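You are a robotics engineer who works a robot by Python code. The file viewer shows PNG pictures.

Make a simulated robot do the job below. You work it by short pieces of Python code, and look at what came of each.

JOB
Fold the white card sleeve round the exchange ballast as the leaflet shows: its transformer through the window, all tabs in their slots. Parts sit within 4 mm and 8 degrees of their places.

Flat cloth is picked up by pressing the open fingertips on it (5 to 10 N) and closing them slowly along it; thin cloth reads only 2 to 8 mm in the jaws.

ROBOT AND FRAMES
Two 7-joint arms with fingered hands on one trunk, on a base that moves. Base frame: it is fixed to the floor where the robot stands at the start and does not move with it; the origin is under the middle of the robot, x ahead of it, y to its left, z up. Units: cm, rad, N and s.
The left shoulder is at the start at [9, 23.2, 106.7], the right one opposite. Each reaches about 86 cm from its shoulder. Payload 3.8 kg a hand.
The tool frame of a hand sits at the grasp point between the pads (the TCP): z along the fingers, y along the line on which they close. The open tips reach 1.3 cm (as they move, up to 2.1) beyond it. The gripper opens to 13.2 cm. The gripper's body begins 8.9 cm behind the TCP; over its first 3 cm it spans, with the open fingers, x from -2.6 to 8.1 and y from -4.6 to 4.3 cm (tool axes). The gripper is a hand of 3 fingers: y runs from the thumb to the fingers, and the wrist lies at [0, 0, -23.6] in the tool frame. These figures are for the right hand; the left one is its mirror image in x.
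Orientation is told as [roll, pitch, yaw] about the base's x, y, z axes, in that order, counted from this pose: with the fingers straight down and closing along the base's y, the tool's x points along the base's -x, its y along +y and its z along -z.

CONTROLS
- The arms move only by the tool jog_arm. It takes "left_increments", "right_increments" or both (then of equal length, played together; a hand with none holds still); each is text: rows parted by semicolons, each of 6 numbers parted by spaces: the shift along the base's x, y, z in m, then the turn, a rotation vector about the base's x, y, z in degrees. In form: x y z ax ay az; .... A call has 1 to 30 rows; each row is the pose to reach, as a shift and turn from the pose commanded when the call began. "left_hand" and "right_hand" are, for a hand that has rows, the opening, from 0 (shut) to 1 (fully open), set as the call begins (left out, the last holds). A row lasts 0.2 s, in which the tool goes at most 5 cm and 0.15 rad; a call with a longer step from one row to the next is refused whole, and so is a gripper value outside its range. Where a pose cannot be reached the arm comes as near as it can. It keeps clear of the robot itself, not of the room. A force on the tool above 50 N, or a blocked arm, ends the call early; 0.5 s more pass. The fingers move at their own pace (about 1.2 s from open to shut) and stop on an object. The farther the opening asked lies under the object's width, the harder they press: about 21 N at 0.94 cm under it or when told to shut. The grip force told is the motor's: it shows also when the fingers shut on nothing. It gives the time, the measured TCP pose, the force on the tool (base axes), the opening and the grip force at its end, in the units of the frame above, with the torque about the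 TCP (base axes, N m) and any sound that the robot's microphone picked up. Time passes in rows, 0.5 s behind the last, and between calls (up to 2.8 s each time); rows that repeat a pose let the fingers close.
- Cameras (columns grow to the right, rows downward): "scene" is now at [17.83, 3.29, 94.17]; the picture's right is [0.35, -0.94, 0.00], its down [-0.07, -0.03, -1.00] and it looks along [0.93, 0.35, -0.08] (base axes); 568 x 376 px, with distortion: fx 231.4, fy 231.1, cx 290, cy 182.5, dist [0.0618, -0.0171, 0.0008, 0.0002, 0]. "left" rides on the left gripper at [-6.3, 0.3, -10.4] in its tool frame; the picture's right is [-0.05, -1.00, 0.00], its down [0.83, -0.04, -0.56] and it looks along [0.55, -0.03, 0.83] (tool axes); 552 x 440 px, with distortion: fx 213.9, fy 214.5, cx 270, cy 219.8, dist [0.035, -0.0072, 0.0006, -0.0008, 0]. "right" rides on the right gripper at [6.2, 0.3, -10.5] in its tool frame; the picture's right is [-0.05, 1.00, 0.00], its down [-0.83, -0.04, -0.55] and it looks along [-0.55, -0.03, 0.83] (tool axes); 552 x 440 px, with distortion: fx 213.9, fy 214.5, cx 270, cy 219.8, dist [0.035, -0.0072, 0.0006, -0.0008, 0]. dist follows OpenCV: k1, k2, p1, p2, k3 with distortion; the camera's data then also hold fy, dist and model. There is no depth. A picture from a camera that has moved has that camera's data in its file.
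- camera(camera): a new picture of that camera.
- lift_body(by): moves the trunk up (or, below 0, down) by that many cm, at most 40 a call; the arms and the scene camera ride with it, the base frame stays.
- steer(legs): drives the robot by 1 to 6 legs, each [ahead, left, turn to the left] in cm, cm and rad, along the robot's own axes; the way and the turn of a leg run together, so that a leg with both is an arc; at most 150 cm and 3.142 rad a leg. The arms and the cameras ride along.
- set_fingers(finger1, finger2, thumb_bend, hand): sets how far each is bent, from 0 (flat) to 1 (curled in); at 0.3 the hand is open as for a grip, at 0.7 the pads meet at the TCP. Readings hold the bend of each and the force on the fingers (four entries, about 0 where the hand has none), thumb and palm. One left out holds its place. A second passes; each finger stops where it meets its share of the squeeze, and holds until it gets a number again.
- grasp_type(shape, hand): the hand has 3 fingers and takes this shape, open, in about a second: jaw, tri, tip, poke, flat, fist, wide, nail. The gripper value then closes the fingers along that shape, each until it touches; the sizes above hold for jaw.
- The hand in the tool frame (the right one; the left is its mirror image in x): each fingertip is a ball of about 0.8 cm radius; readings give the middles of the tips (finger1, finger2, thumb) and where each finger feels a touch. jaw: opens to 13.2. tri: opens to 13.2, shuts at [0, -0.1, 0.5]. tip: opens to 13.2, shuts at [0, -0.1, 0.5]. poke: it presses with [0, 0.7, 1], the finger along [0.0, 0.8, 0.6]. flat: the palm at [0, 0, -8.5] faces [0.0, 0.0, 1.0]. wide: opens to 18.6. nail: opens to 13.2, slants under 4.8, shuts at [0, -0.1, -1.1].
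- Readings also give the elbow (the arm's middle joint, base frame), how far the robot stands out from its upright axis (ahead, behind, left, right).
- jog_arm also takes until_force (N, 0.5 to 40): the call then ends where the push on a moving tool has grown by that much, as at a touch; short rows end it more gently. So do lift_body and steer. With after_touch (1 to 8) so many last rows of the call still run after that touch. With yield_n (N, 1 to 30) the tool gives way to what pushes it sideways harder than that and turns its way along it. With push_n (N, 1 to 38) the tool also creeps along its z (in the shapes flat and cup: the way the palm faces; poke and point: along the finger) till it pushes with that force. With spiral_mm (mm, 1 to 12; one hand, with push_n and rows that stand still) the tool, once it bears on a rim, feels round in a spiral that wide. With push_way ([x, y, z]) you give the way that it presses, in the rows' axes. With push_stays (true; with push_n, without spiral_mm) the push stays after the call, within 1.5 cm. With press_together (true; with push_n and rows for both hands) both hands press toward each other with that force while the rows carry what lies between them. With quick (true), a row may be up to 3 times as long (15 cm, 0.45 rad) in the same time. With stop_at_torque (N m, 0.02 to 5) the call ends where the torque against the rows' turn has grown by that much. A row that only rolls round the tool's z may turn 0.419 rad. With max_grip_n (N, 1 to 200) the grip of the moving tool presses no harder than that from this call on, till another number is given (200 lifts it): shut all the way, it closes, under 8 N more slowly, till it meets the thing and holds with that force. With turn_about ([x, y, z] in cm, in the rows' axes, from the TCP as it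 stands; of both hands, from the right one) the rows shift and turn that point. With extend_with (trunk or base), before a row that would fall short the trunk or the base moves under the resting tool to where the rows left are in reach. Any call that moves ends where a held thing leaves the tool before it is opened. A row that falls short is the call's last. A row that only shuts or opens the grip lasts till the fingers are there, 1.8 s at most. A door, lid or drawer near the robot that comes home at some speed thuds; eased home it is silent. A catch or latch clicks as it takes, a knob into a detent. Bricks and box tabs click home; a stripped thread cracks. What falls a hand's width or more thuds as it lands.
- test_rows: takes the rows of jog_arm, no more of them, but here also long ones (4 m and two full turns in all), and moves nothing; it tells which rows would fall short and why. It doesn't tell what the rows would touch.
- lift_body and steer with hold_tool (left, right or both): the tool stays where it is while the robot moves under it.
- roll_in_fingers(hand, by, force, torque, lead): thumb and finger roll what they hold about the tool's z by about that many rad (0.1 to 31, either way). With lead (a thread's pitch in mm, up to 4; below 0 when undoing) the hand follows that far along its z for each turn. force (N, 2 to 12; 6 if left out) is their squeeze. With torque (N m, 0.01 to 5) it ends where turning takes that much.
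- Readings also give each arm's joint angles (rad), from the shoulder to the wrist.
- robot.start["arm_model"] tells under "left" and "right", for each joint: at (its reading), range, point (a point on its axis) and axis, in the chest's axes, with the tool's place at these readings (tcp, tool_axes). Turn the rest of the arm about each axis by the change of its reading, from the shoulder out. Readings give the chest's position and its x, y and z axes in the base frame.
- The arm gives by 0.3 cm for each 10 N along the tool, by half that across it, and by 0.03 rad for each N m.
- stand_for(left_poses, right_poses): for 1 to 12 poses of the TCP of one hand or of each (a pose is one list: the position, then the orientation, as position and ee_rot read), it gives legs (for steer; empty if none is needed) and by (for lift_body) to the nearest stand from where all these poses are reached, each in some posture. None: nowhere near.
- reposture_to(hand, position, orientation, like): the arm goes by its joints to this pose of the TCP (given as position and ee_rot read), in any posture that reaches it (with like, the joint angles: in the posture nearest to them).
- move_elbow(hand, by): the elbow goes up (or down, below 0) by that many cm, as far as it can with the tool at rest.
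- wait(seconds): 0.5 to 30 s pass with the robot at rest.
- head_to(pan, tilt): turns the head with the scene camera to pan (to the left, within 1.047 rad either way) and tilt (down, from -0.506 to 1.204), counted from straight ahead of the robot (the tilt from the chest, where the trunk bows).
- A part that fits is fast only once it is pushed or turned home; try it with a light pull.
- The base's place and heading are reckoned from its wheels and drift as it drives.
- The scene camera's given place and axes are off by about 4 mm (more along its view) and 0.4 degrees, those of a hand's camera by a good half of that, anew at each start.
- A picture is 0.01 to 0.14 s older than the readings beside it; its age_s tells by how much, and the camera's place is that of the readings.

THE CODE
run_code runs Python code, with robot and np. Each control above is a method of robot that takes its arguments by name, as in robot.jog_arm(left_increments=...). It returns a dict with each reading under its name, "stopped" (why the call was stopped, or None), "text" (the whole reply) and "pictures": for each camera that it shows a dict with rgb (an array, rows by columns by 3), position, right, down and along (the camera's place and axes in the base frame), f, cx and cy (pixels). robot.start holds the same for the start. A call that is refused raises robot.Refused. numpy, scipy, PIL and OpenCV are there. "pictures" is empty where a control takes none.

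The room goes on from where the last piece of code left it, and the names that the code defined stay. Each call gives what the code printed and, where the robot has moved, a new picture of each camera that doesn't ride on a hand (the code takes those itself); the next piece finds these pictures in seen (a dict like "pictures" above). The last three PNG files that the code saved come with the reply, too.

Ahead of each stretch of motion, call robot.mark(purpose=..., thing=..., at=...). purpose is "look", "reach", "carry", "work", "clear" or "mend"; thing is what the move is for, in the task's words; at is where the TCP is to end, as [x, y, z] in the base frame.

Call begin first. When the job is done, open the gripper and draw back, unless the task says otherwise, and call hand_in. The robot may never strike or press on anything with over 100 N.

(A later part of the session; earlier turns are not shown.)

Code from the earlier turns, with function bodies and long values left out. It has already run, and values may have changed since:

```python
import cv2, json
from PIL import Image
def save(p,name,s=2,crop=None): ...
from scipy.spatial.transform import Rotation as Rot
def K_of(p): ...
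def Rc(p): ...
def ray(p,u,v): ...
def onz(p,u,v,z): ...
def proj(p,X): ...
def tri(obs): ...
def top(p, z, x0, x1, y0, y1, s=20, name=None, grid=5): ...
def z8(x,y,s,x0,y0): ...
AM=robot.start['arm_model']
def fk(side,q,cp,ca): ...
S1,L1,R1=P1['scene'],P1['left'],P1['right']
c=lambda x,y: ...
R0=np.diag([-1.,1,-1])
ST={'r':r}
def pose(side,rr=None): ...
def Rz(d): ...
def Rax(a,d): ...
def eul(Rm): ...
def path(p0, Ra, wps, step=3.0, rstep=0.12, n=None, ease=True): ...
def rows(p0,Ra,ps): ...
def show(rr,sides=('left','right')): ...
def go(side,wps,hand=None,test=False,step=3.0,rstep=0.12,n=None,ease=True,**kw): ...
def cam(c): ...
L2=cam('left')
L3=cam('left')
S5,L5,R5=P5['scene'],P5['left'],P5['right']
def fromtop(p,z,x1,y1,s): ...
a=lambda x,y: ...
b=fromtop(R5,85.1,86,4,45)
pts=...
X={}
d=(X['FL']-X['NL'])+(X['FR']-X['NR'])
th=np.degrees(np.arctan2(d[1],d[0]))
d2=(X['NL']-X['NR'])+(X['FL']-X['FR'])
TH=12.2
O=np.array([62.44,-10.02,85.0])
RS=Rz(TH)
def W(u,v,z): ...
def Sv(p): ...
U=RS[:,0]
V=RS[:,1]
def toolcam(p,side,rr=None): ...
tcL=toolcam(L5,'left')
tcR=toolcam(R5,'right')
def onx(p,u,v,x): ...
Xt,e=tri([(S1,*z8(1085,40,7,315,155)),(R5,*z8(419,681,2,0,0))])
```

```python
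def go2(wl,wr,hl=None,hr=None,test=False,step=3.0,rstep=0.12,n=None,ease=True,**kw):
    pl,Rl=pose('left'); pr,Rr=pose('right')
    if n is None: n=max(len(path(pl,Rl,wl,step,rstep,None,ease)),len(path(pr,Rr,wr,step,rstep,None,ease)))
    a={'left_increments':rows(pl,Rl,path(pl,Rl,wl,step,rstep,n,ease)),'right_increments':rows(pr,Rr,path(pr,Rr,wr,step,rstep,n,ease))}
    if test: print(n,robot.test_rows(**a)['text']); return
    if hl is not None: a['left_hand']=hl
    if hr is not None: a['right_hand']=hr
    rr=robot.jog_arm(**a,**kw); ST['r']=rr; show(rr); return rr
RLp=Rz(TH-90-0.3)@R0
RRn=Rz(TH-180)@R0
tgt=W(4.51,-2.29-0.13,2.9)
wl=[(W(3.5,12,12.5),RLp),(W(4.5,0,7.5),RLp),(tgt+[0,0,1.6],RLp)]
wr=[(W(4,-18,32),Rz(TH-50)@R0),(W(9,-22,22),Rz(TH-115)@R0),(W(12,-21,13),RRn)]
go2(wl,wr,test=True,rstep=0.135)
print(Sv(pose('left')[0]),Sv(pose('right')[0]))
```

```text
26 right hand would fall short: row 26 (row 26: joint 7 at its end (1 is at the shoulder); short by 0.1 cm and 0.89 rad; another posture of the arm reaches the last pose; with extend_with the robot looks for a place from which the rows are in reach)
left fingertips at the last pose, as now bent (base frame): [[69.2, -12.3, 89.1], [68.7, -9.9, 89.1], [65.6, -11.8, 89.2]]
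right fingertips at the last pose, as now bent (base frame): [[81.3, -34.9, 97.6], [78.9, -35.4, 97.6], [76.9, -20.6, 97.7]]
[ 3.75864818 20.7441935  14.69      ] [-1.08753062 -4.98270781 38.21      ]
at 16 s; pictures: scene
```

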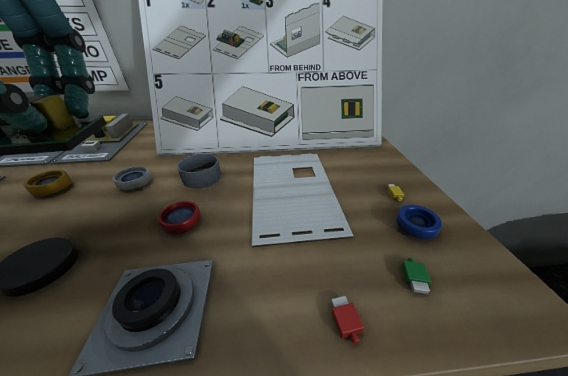

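```python
from scipy.optimize import least_squares
def ik(side,p,Rm,q0,w=0.05):
    rr=ST['r']; lo,hi=np.array(AM[side]['range']).T
    def f(q):
        a,b,_=fk(side,q,rr['chest position'],rr['chest axes'])
        return np.concatenate([(a-p),30*Rot.from_matrix(b@Rm.T).as_rotvec(),w*(q-q0)])
    s=least_squares(f,np.clip(q0,lo+1e-3,hi-1e-3),bounds=(lo,hi))
    return s.x,np.linalg.norm(s.fun[:6])
def ikpath(side,wps,q=None,start=None):
    p0,Ra=start or pose(side); q=np.array(ST['r'][side+'_joint angles']) if q is None else q
    out=[]
    for p,Rm in path(p0,Ra,wps,3,0.15,ease=False):
        q,e=ik(side,p,Rm,q); out.append((q,e))
    return out
for sg in (-1,1):
    wr=[(W(4,-18,32),Rz(TH+sg*50)@R0),(W(9,-22,22),Rz(TH+sg*115)@R0),(W(12,-21,13),RRn),(W(13.8,-4.9,0.5),RRn)]
    o=ikpath('right',wr); print(sg,[(q.round(2),round(e,2)) for q,e in o[-8::7]])
wr=[(W(4,-18,32),Rz(TH+50)@R0),(W(9,-22,22),Rz(TH+115)@R0),(W(12,-21,13),RRn)]
go2(wl,wr,test=True,rstep=0.135)
```

```text
-1 [(array([ 1.54,  1.16, -1.31,  1.65,  1.68, -1.51,  2.37]), np.float64(0.0)), (array([ 1.47,  0.66, -1.41,  1.39,  1.51, -1.35,  2.6 ]), np.float64(0.0))]
1 [(array([ 2.36,  0.92, -2.57,  2.14,  1.37, -0.56, -3.  ]), np.float64(12.73)), (array([ 2.12,  0.49, -2.44,  1.8 ,  1.57, -0.42, -3.  ]), np.float64(8.74))]
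26 right hand would fall short: row 19, 20, 21, 22, 23, 24, 25, 26 (row 19: joint 7 at its end (1 is at the shoulder); short by 0.4 cm and 0.052 rad; another posture of the arm reaches the last pose; with extend_with the robot looks for a place from which the rows are in reach)
left fingertips at the last pose, as now bent (base frame): [[69.2, -12.3, 89.1], [68.7, -9.9, 89.1], [65.6, -11.8, 89.2]]
right fingertips at the last pose, as now bent (base frame): [[81.3, -34.9, 97.6], [78.9, -35.4, 97.6], [76.9, -20.6, 97.7]]
at 16 s; pictures: scene
```

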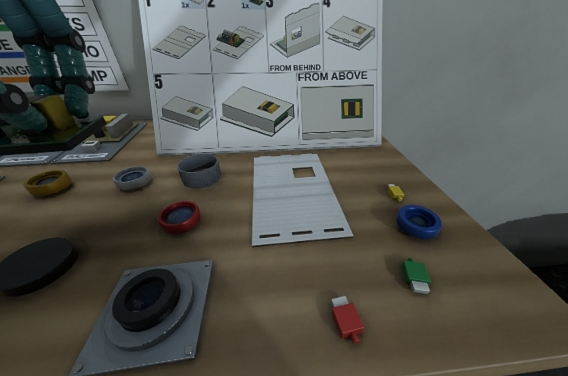

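```python
def test1(side,wps,n=30):
    p0,Ra=pose(side); ps=[(np.array(w[0],float),w[1]) for w in wps]
    t=robot.test_rows(**{side+'_increments':rows(p0,Ra,ps)})['text']; print(t.split('\n')[0]); return t
def arc(phi,p,Rm,hu=7.85,hz=0.125):
    H=W(hu,0,hz); Q=Rax(V,-phi); return H+Q@(p-H),Q@Rm
base=[(W(4,-18,32),Rz(TH-50)@R0),(W(9,-22,22),Rz(TH-115)@R0)]
for end in [[(W(12,-21,13),Rz(TH-170)@R0)],[(W(12,-21,13),Rz(TH-175)@R0)],[(W(12,-21,13),Rz(TH-150)@R0),(W(13.8,-4.9,5),RRn)],[(W(12,-21,13),Rz(TH-150)@R0),(W(13.8,-4.9,5),RRn),(W(13.8,-4.9,.5),RRn)]+[arc(a,W(13.8,-4.9,.5),RRn) for a in (10,20,30,40,50,60)]]:
    test1('right',base+end)
o=ikpath('right',base+end); print([(q.round(2),round(e,2)) for q,e in o[-10::3]])
```

```text
every row is in reach
every row is in reach
right hand would fall short: row 4 (row 4: joint 7 at its end (1 is at the shoulder); short by 2.1 cm and 0.681 rad; another posture of the arm reaches the last pose; with extend_with the robot looks for a place from which the rows are in reach)
right hand would fall short: row 4, 5, 6, 7, 8 (row 4: joint 7 at its end (1 is at the shoulder); short by 2.1 cm and 0.681 rad; another posture of the arm reaches the last pose; with extend_with the robot looks for a place from which the rows are in reach)
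[(array([ 1.53,  0.74, -1.36,  1.46,  1.56, -1.43,  2.56]), np.float64(0.0)), (array([ 1.47,  0.73, -1.41,  1.57,  1.34, -1.3 ,  2.76]), np.float64(0.0)), (array([ 1.15,  0.76, -1.15,  2.  ,  0.63, -1.52,  3.  ]), np.float64(0.0)), (array([ 0.85,  0.69, -1.14,  2.2 , -0.12, -1.61,  3.  ]), np.float64(0.0))]
at 16 s; pictures: scene
```

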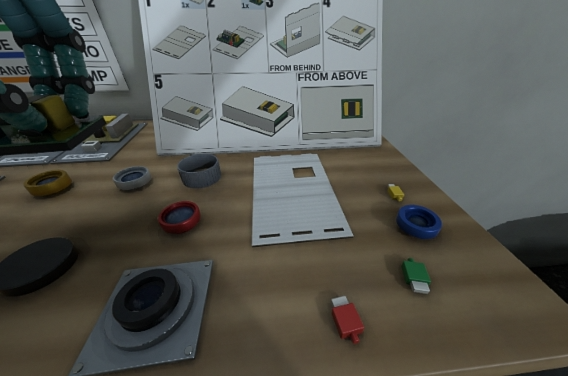

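```python
def rows(p0,Ra,ps):
    out=[];prev=np.zeros(3)
    for p,Rm in ps:
        rv=Rot.from_matrix(Rm@Ra.T).as_rotvec(); a=np.linalg.norm(rv)
        if a>1e-6:
            alt=rv*(1-2*np.pi/a)
            if np.linalg.norm(alt-prev)<np.linalg.norm(rv-prev): rv=alt
        prev=rv; out.append(' '.join('%.5f'%v for v in list((p-p0)/100)+list(np.degrees(rv))))
    return '; '.join(out)
test1('right',base+[(W(12,-21,13),Rz(TH-150)@R0),(W(13.8,-4.9,5),RRn),(W(13.8,-4.9,.5),RRn)]+[arc(a,W(13.8,-4.9,.5),RRn) for a in (10,20,30,40,50,60)]);
```

```text
every row is in reach
at 16 s; pictures: scene
```

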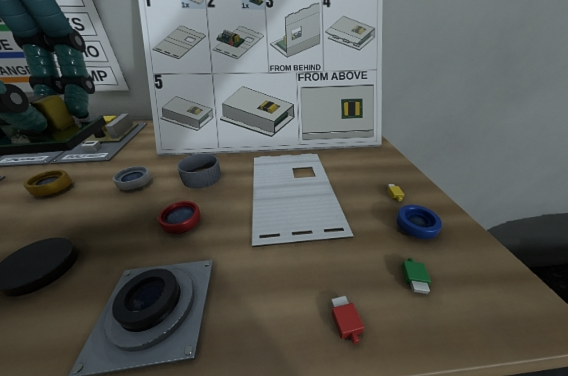

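```python
robot.mark(purpose="reach",thing="white card sleeve",at=list(W(12,-21,13)))
rr=robot.grasp_type(shape='nail',hand='right'); ST['r']=rr
robot.mark(purpose="carry",thing="exchange ballast",at=list(tgt))
wr=[(W(4,-18,32),Rz(TH-50)@R0),(W(9,-22,22),Rz(TH-112)@R0),(W(12,-21,13),Rz(TH-172)@R0)]
rr=go2(wl,wr,hr=0.215,rstep=0.13)
P6={c:cam(c) for c in ['scene','left','right']}
save(P6['left'],'l.png',2.5); save(P6['right'],'r.png',2.5); save(P6['scene'],'s.png',3)
```

```text
stopped: None t 22.6
left [67.29, -11.27, 89.51] [-0.001, 0.002, -1.362] F [0.2, 0.6, -1.2] M [-0.02, 0.02, 0.02] gap 1.68 grip 12.0 
   tips [[-1.23, 1.65, 0.45], [1.24, 1.56, 0.47], [0.0, -1.8, 0.32]] ff [5.6, 5.0, 0.0, 0.0, 10.8, 0.0] q [1.691, 0.356, -1.487, 1.463, -1.543, 1.361, -1.709]
right [78.56, -27.87, 98.13] [0.001, -0.004, -2.793] F [0.8, 0.0, 0.0] M [-0.01, 0.01, 0.02] gap 2.99 grip 0.1 
   tips [[1.11, 2.23, -1.05], [-1.28, 2.17, -1.07], [0.06, -2.3, -1.21]] ff [0.1, 0.1, 0.0, 0.1, 0.0, 0.1] q [1.693, 1.173, -1.532, 1.644, 1.782, -1.398, 2.236]
   left_touch : [[-0.91, 1.02, 0.47], [1.08, 0.98, 0.47], [0.02, -1.1, 0.43]]
   left joints allow a turn about the tool's z of : [1.222, -4.712]
   right joints allow a turn about the tool's z of : [0.698, -5.236]
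at 23 s; pictures: scene, l.png, r.png, s.png
```

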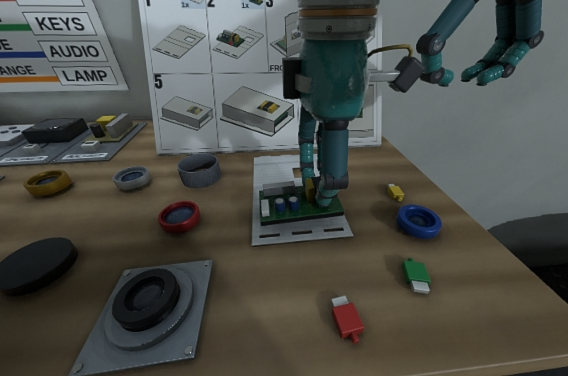

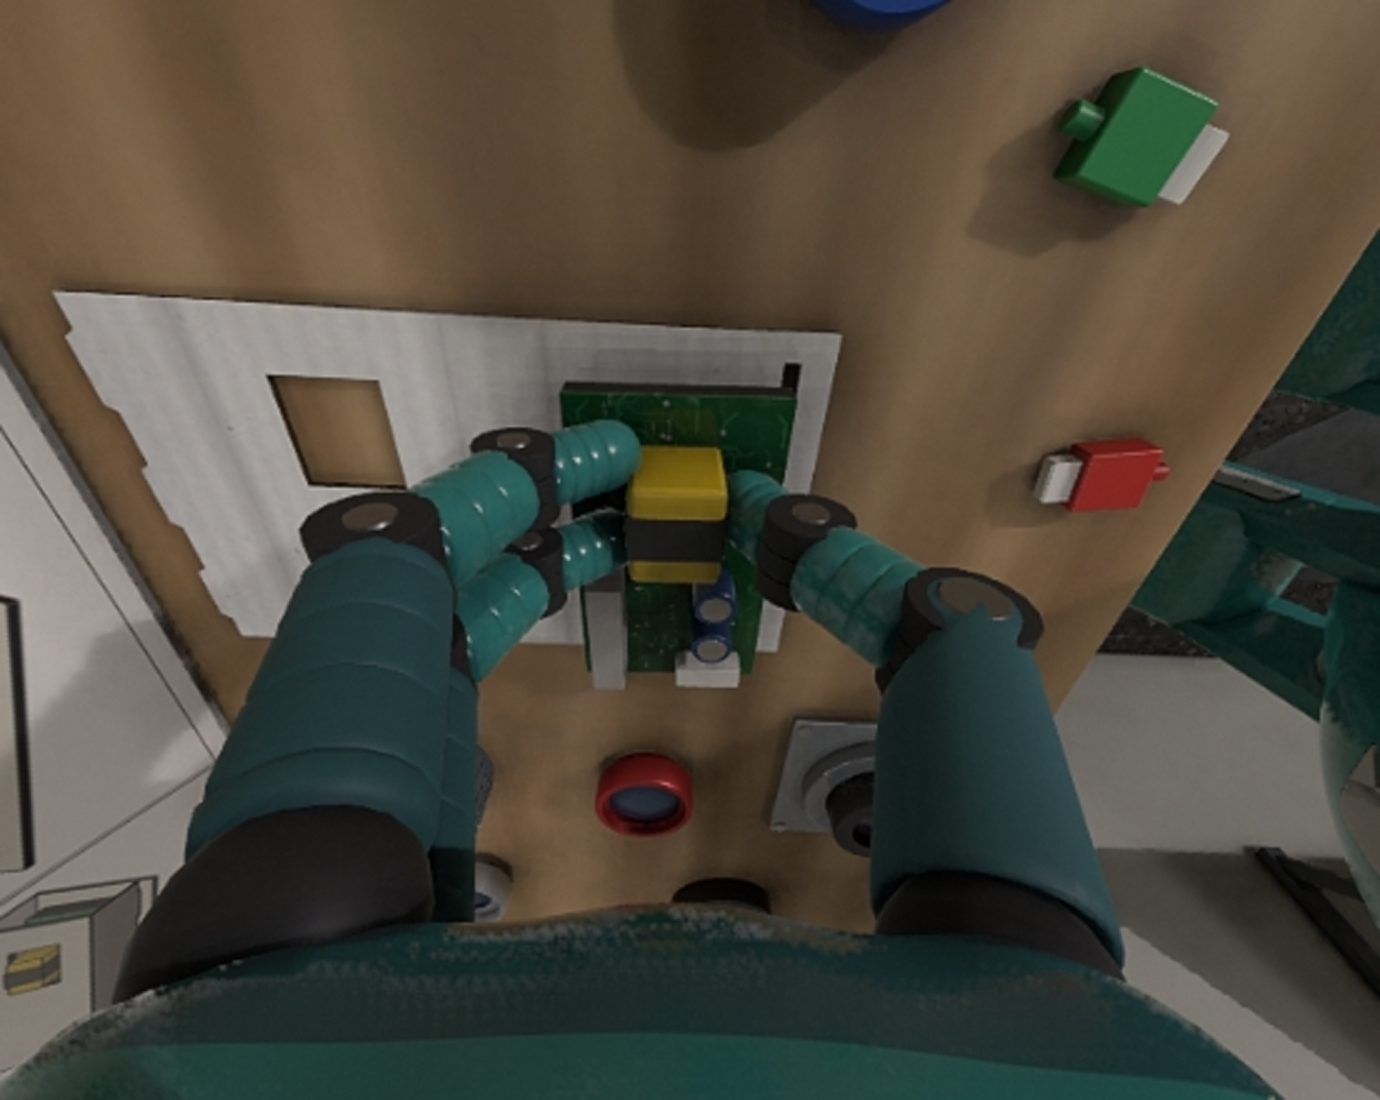

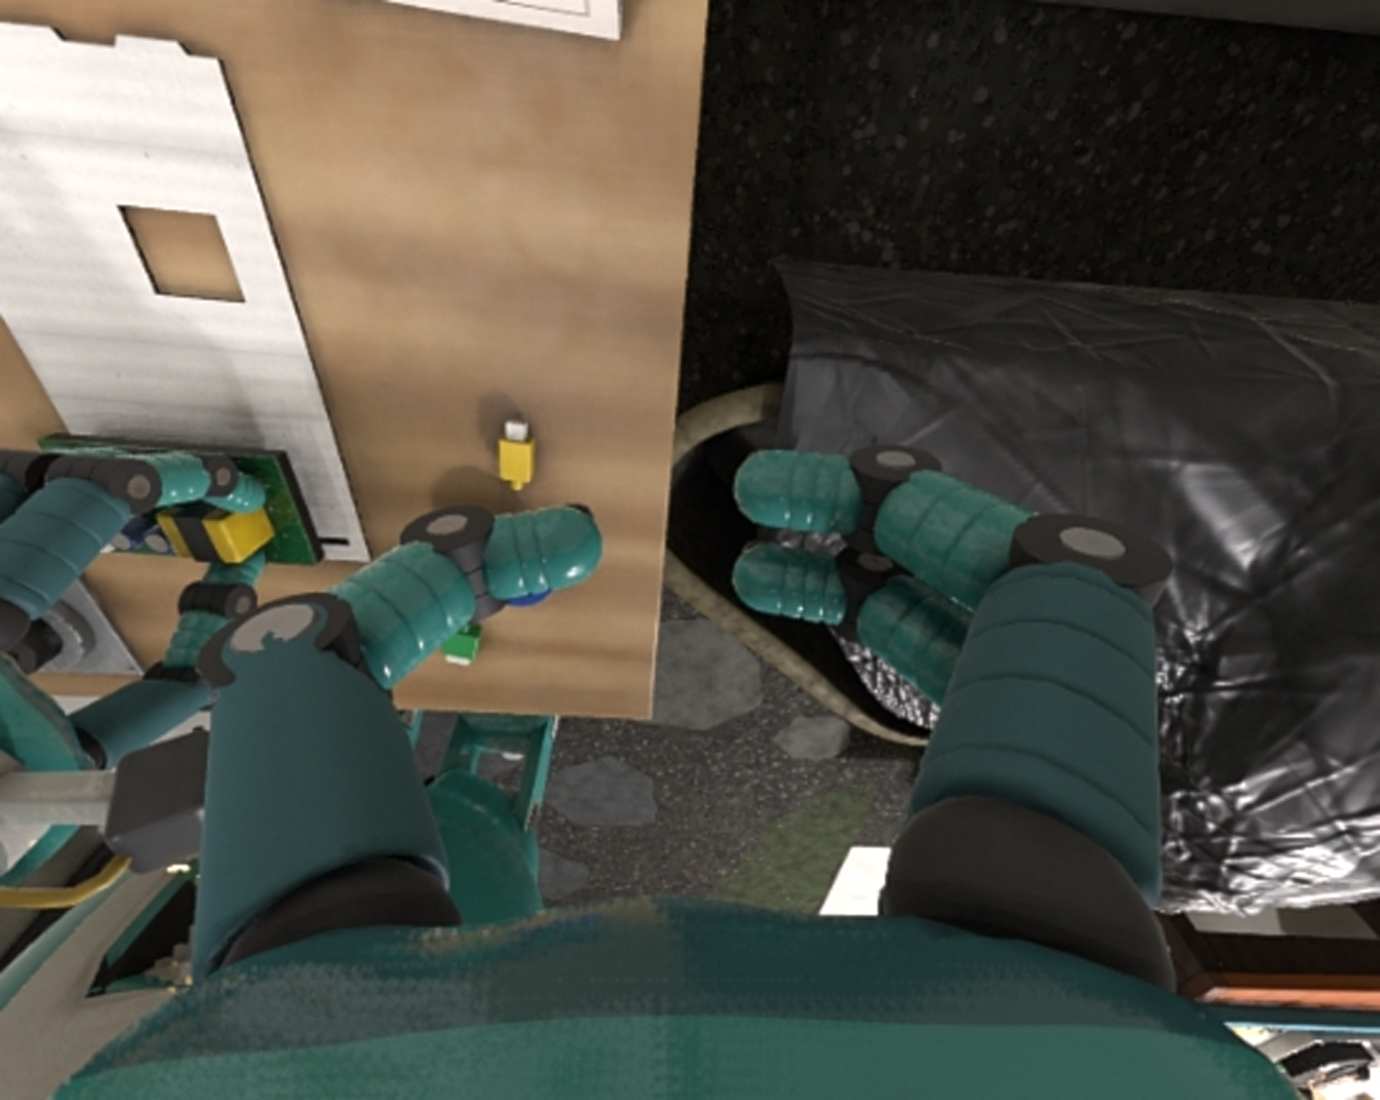

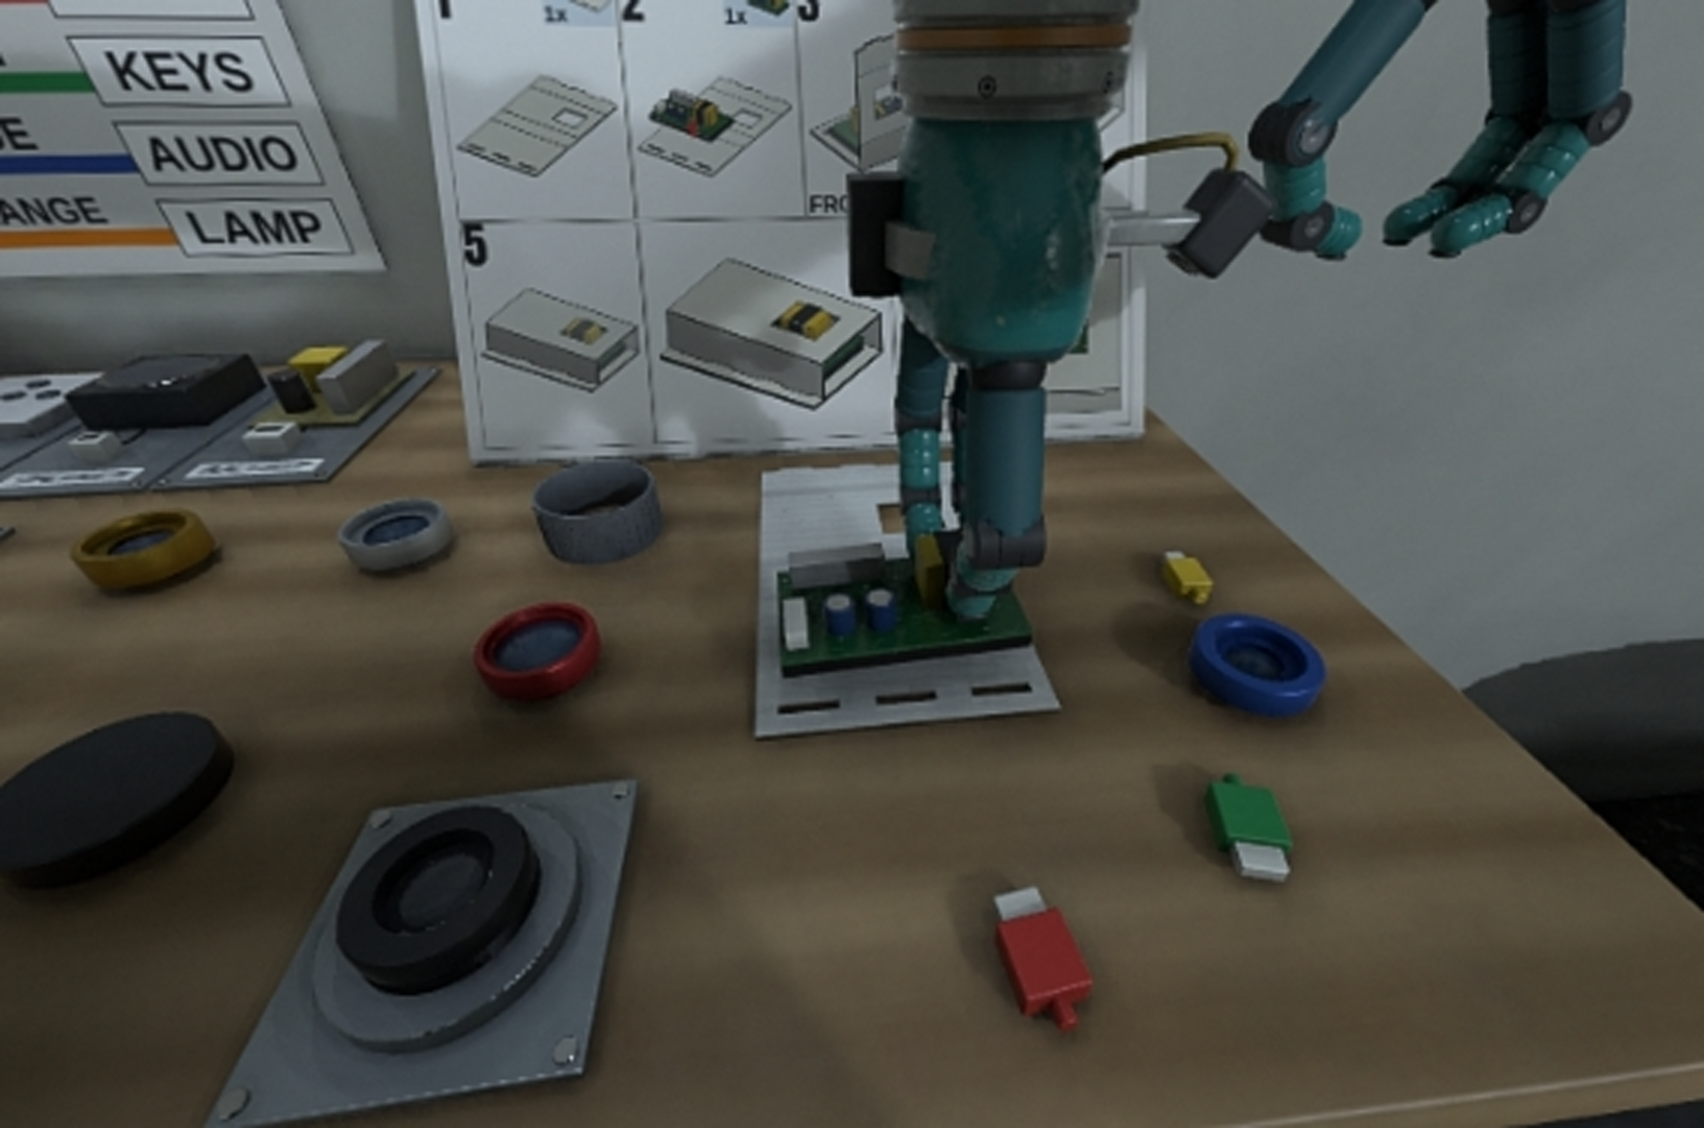

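```python
def stop(p,z,u0,u1,v0,v1,s=50,name=None,grid=1,model=True):
    us=u1-(np.arange(int((u1-u0)*s))+.5)/s; vs=v1-(np.arange(int((v1-v0)*s))+.5)/s
    UU,VV=np.meshgrid(us,vs,indexing='ij')
    Pw=O+np.stack([UU.ravel(),VV.ravel(),np.full(UU.size,z)],1)@RS.T
    uv=proj(p,Pw).reshape(*UU.shape,2).astype(np.float32)
    im=cv2.remap(np.ascontiguousarray(p['rgb']),uv[...,0],uv[...,1],cv2.INTER_CUBIC)
    for x in np.arange(np.ceil(u0),u1,grid):
        r_=int((u1-x)*s); cv2.putText(im,'%g'%x,(2,r_+4),0,.45,(255,255,0),1)
        for y in np.arange(np.ceil(v0),v1,grid): cv2.circle(im,(int((v1-y)*s),r_),1,(255,0,0),-1)
    for y in np.arange(np.ceil(v0),v1,grid): cv2.putText(im,'%g'%y,(int((v1-y)*s)-8,14),0,.45,(255,255,0),1)
    if name: Image.fromarray(im).save(name)
    return im
L6,R6,S6=P6['left'],P6['right'],P6['scene']
stop(L6,0.25,-1,21,-7,7,55,'l.png')
zt=89.51-87.64+88.05-85
a=stop(L6,zt,2,7,-5,0.5,100); b=stop(L6,zt-2.45,1,8,-5.5,5.5,70)
im=np.zeros((500,a.shape[1]+b.shape[1],3),np.uint8); im[:a.shape[0],:a.shape[1]]=a; im[:b.shape[0],a.shape[1]:]=b; Image.fromarray(im).save('l2.png')
save(S6,'s.png',12,(410,25,545,100))
print(Sv(pose('left')[0]))
```

```text
[ 4.47631109 -2.24669513  4.51      ]
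at 23 s; pictures: l.png, l2.png, s.png
```

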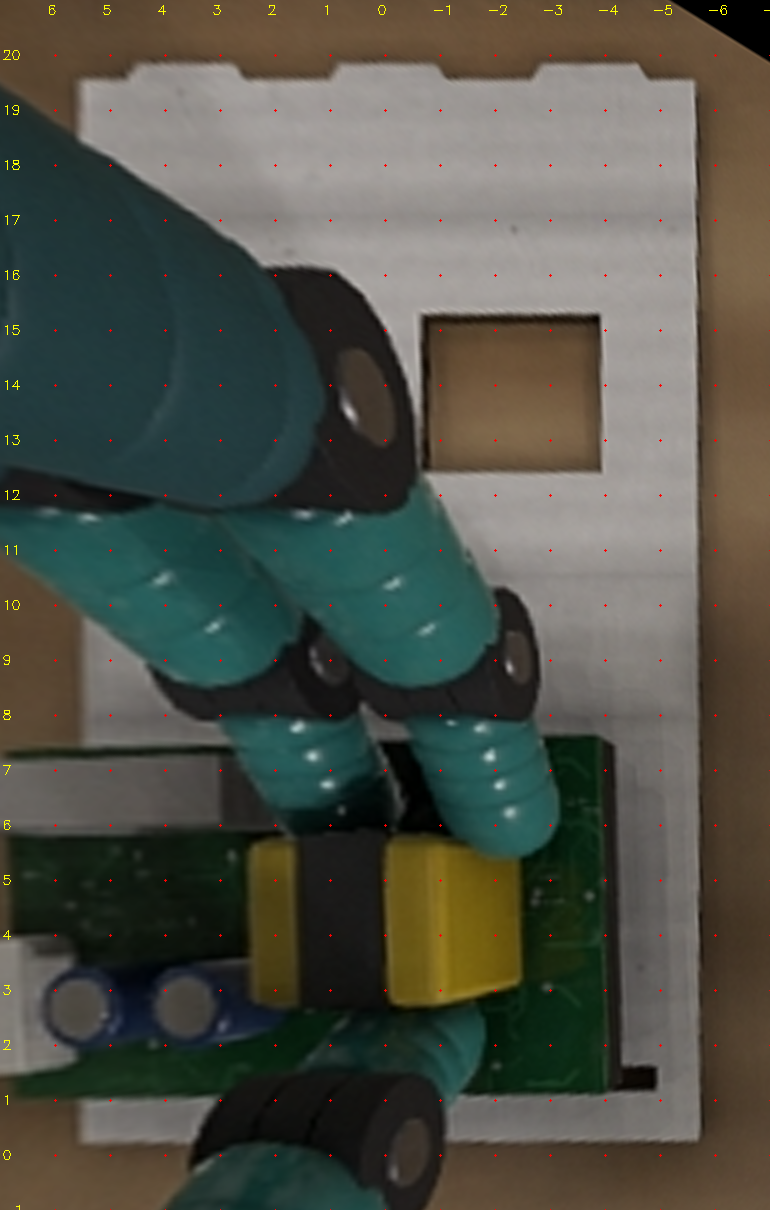

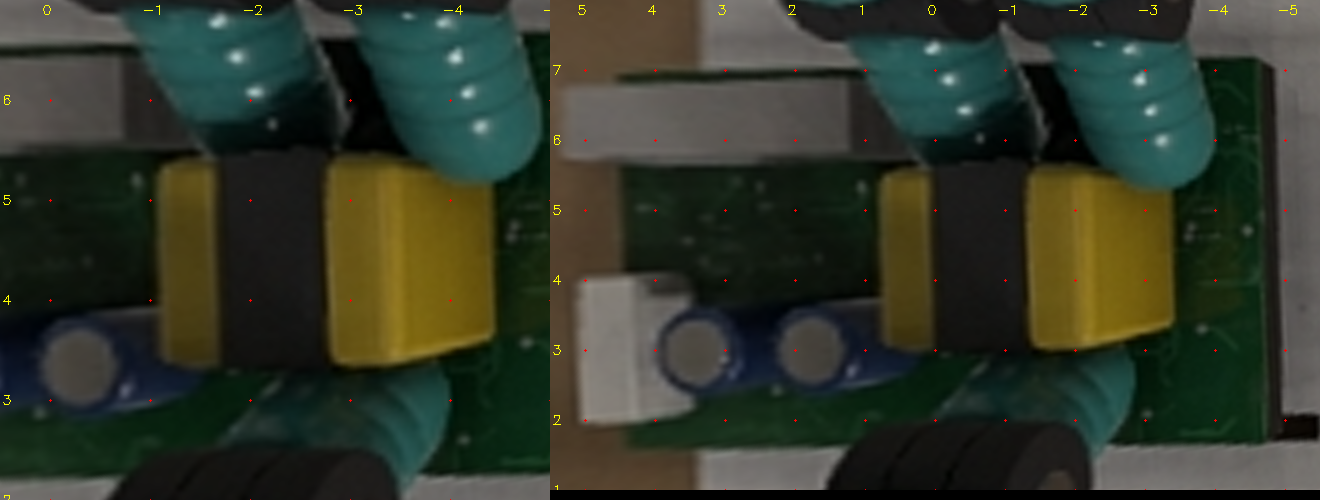

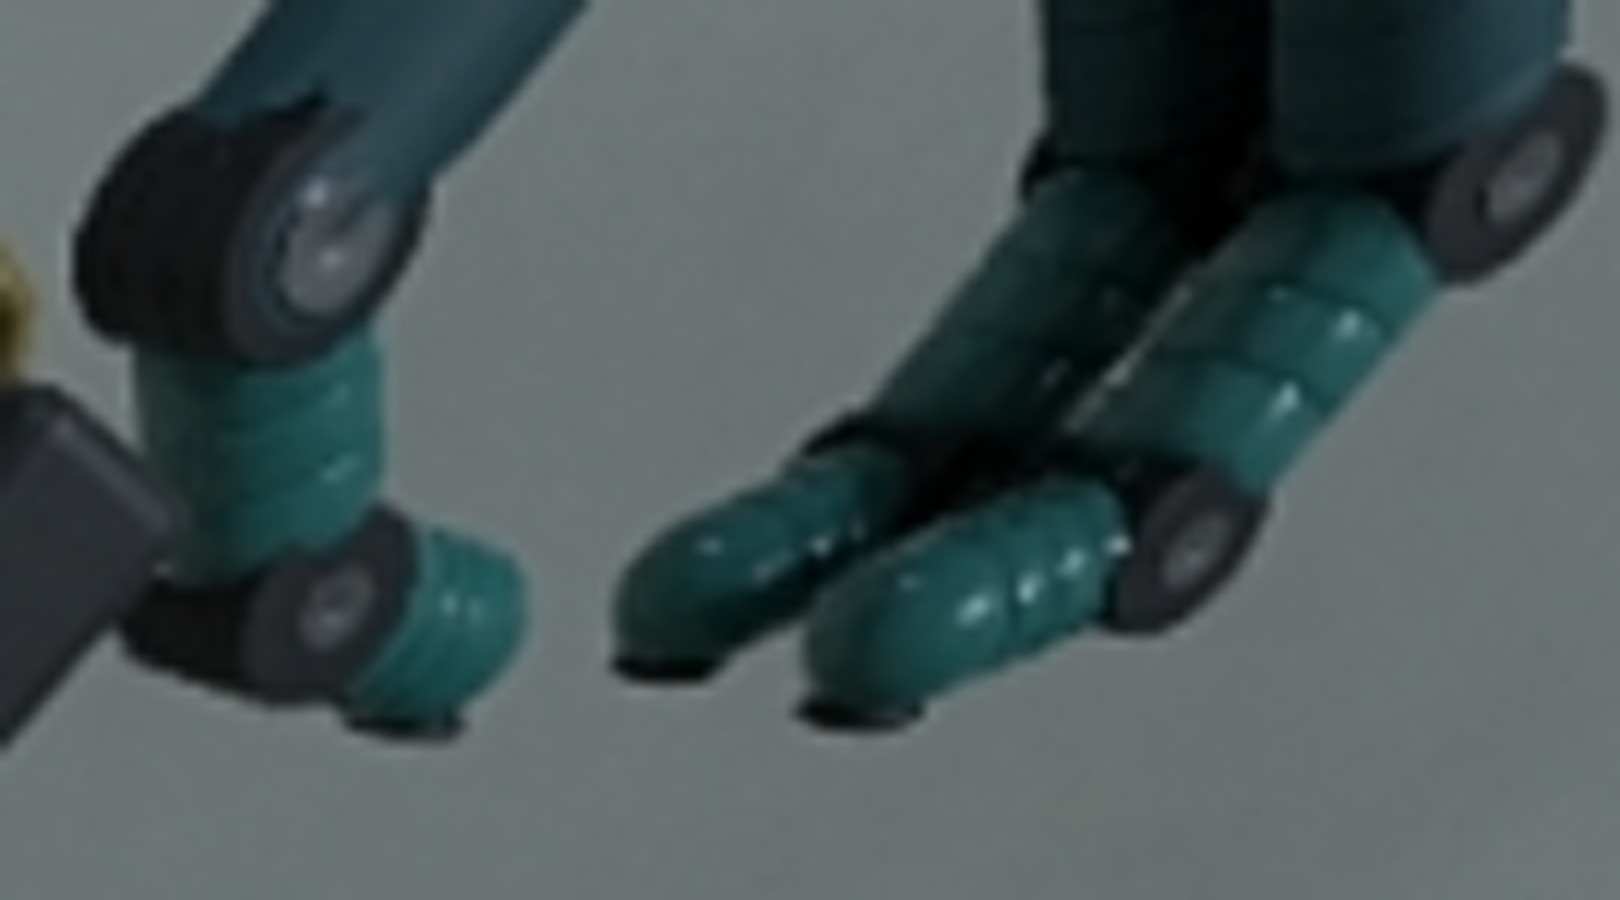

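```python
p,Ra=pose('left'); RLq=Rz(-0.8)@Ra
rr=go('left',[(W(4.745,-2.29,3.6),RLq),(W(4.745,-2.29,2.65),RLq)],step=0.3,ease=False,until_force=4)
print(Sv(pose('left')[0]))
L7=cam('left'); R7=cam('right')
zt=pose('left')[0][2]-87.64+88.05-85
stop(L7,0.2,-1,16,-7,7,60,'l.png')
stop(L7,zt,2,7,-5,0.5,100,'l2.png');
```

```text
stopped: None t 24.5
left [67.52, -11.37, 87.72] [0.0, 0.001, -1.378] F [0.5, -0.9, 2.3] M [0.02, -0.03, 0.0] gap 1.68 grip 11.8 
   tips [[-1.23, 1.65, 0.45], [1.24, 1.56, 0.47], [0.0, -1.8, 0.32]] ff [5.5, 6.1, 0.0, 0.1, 11.6, 0.1] q [1.665, 0.34, -1.504, 1.438, -1.566, 1.337, -1.737]
   left_touch : [[-1.05, 1.11, 0.52], [1.02, 0.97, 0.5], [-0.01, -1.07, 0.41]]
   left joints allow a turn about the tool's z of : [1.222, -4.712]
[ 4.67998427 -2.39304142  2.72      ]
at 24 s; pictures: scene, l.png, l2.png
```

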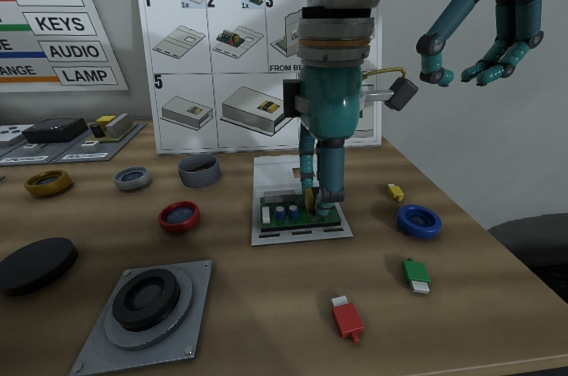

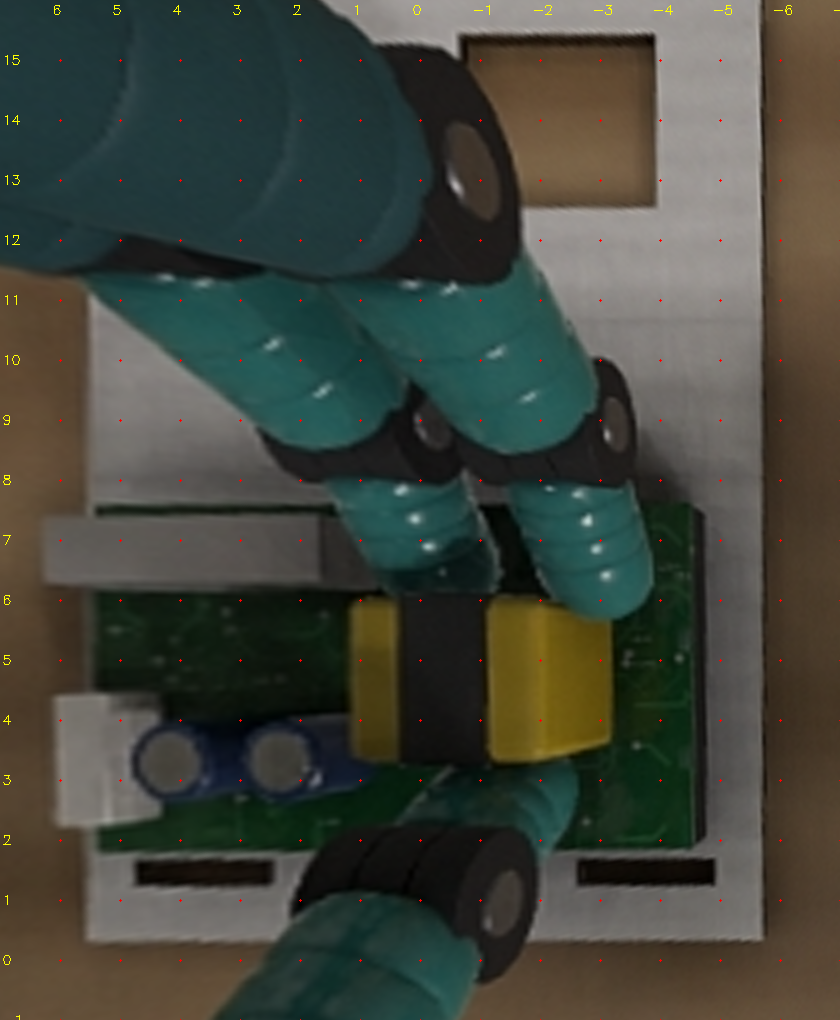

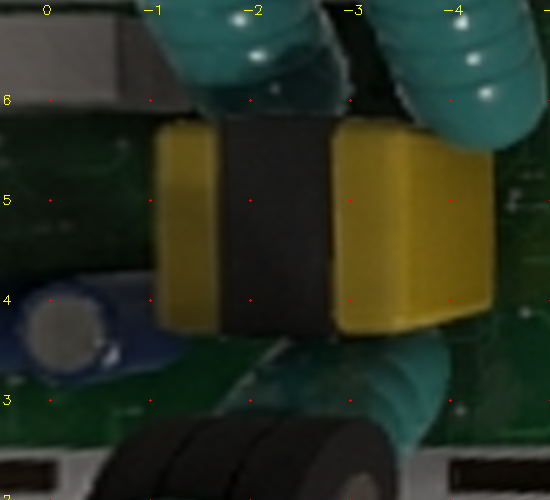

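```python
tcR=toolcam(R7,'right')
for nm,uv,x in [('f1 tip',(778,490),1.2),('f1 DIP',(895,458),2.15),('f1 PIP',(1092,542),2.3),('th tip',(562,545),0),('th DIP',(448,524),1.0),('th PIP',(275,628),1.2)]:
    print(nm,onx(tcR,*z8(*uv,2.5,0,0),x))
def Rl(lean,diag,roll=0): return Rz(TH+diag)@Rax([1,0,0],-lean)@Rz(-90+roll)@R0
RLh=Rl(50,35); f2=np.array([1.2,0.8,0.5])
def tip2tcp(tipw,Rm,off): return np.array(tipw)-Rm@off
pLh=tip2tcp(W(0.9,3.0,1.0),RLh,f2); print(Sv(pLh))
for nm,pt in [('f1',[-1.2,.8,.5]),('th',[0,-.9,.4]),('f2DIP',[1.2,2.2,-1.1]),('f1DIP',[-1.2,2.2,-1.1]),('thDIP',[0,-2.2,-1.3]),('f2PIP',[1.2,3.8,-4]),('thPIP',[0,-4.3,-4]),('cam',[-7,0,-10.5]),('box',[4.5,0,-10.5]),('wrist',[0,0,-23.6])]:
    print(nm,Sv(pLh+RLh@np.array(pt)).round(1))
p,Ra=pose('left')
wl=[(p+[0,0,3],Ra),(W(2.5,1,6.5),Rl(25,18)),(pLh+[0,0,2],RLh)]
o=ikpath('left',wl); print(o[-1])
test1('left',wl+[(pLh,RLh)]);
stop(R7,0.2,-1,21,-7,7,55,'r.png');
```

```text
f1 tip [ 1.2   2.13 -0.93]
f1 DIP [ 2.15  4.01 -1.74]
f1 PIP [ 2.3   5.38 -4.82]
th tip [ 0.   -2.5  -0.73]
th DIP [ 1.   -4.51 -1.33]
th PIP [ 1.2  -5.87 -4.51]
[0.46741124 2.22304335 2.24064714]
f1 [1.8 1.7 2.8]
th [-0.1  1.5  2. ]
f2DIP [1.3 4.8 2. ]
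f1DIP [2.2 3.5 3.9]
thDIP [-1.9  1.8  3.1]
f2PIP [1.4 7.5 3.9]
thPIP [-4.8  2.3  4.8]
cam [-1.6  5.1 14.4]
box [-5.8 11.2  5.5]
wrist [-9.9 17.  17.4]
(array([ 0.98194956,  0.84887587, -1.23399037,  2.28910919, -2.68821956,
        0.91681277, -0.74369405]), np.float64(6.509451147748634e-05))
every row is in reach
at 24 s; pictures: scene, r.png
```

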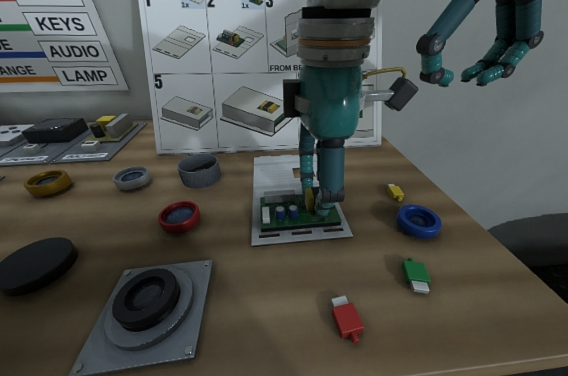

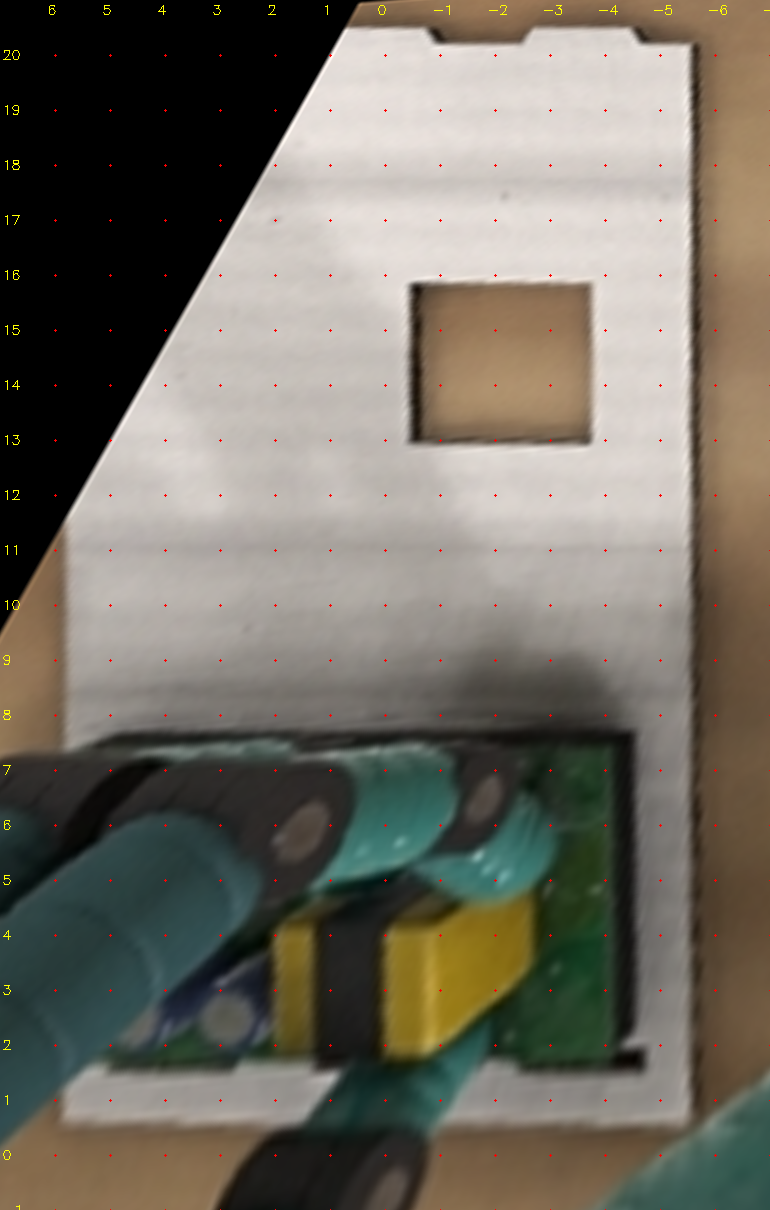

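```python
O=O+0.22*U   # frame refined from the three cameras
robot.mark(purpose="clear",thing="exchange ballast",at=list(pose('left')[0]+[0,0,3.2]))
rr=robot.jog_arm(left_increments='0 0 0.0005 0 0 0; 0 0 0.001 0 0 0; 0 0 0.0015 0 0 0; 0 0 0.008 0 0 0; 0 0 0.02 0 0 0; 0 0 0.032 0 0 0',left_hand=0.29); ST['r']=rr; show(rr,('left',))
L8=cam('left')
stop(L8,0.2,-1,16,-7,7,60,'l.png'); stop(L8,3.25,2,7,-5,0.5,100,'l2.png');
```

```text
stopped: None t 26.9
left [67.45, -11.58, 90.91] [0.0, 0.001, -1.378] F [-0.9, -0.4, -0.5] M [0.05, 0.0, 0.0] gap 3.76 grip 0.0 
   tips [[-1.21, 2.62, 0.48], [1.19, 2.7, 0.47], [0.07, -2.85, 0.42]] ff [0.0, 0.0, 0.1, 0.0, 0.0, 0.0] q [1.71, 0.363, -1.47, 1.461, -1.525, 1.379, -1.733]
   left joints allow a turn about the tool's z of : [1.222, -4.712]
at 27 s; pictures: scene, l.png, l2.png
```

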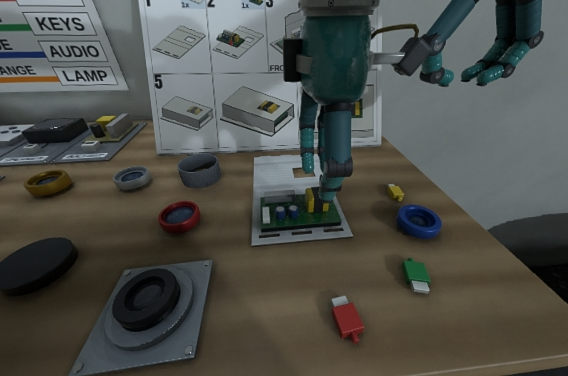

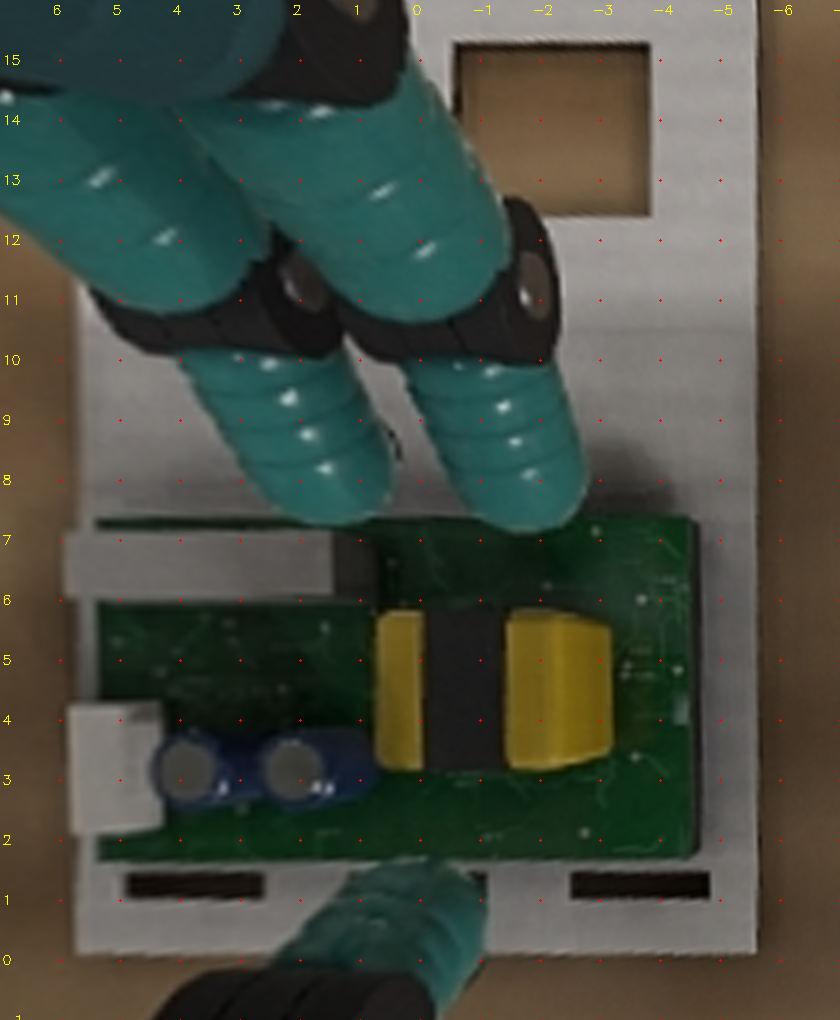

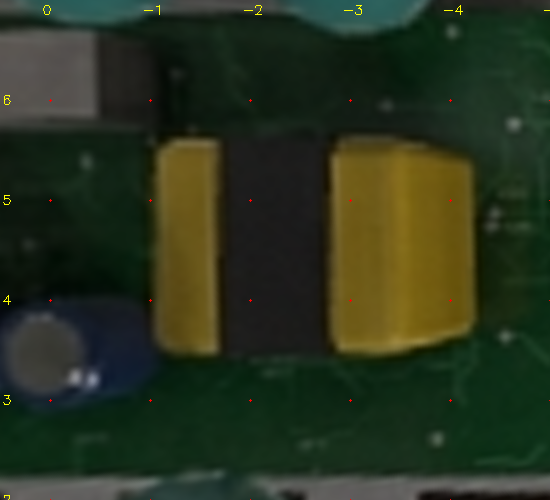

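```python
pLh=tip2tcp(W(0.7,3.0,1.0),RLh,f2)
wl=[(W(3,0,7.0),Rl(15,10)),(W(1,2,6.0),Rl(38,27)),(pLh+[0,0,1.3],RLh)]
wr=[(W(13.5,-17,11),Rz(TH-176)@R0),(W(13.85,-9,6),RRn),(W(13.85,-4.75,3),RRn)]
go2(wl,wr,test=True,step=2.2,rstep=0.1)
robot.mark(purpose="reach",thing="white card sleeve",at=list(W(13.85,-4.75,0)))
rr=go2(wl,wr,hl=0.0,step=2.2,rstep=0.1)
P9={c:cam(c) for c in ['scene','left','right']}
save(P9['left'],'l.png',2.5); save(P9['right'],'r.png',2.5); save(P9['scene'],'s.png',3)
print(Sv(pose('left')[0]),Sv(pose('right')[0]))
```

```text
13 every row is in reach
left fingertips at the last pose, as now bent (base frame): [[65.3, -6.4, 89.2], [64.1, -5.3, 87.3], [60.9, -9.8, 88.3]]
right fingertips at the last pose, as now bent (base frame): [[78.8, -13.6, 89.1], [76.5, -14.1, 89.1], [76.7, -9.5, 89.2]]
stopped: None t 30.1
left [62.6, -7.41, 88.71] [0.0, -0.873, -0.742] F [-0.3, -0.6, -0.2] M [-0.01, 0.01, -0.02] gap 0.01 grip 12.0 
   tips [[-1.28, 0.43, 0.41], [1.21, 0.41, 0.43], [-0.01, -0.22, 0.26]] ff [0.0, 0.0, 0.0, 0.1, 0.0, 0.1] q [1.026, 0.862, -1.295, 2.278, -2.723, 0.885, -0.682]
right [77.3, -11.82, 88.04] [0.001, 0.0, -2.925] F [-0.2, 0.8, 0.0] M [0.02, -0.03, 0.01] gap 2.99 grip 0.0 
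   tips [[1.11, 2.23, -1.05], [-1.28, 2.17, -1.07], [0.06, -2.3, -1.21]] ff [0.1, 0.0, 0.0, 0.0, 0.0, 0.0] q [1.642, 0.693, -1.606, 1.401, 1.686, -1.253, 2.594]
   left joints allow a turn about the tool's z of : [2.618, -3.84]
   right joints allow a turn about the tool's z of : [0.349, -5.585]
[0.48794426 2.51724352 3.71      ] [13.92401556 -4.89963509  3.04      ]
at 30 s; pictures: scene, l.png, r.png, s.png
```

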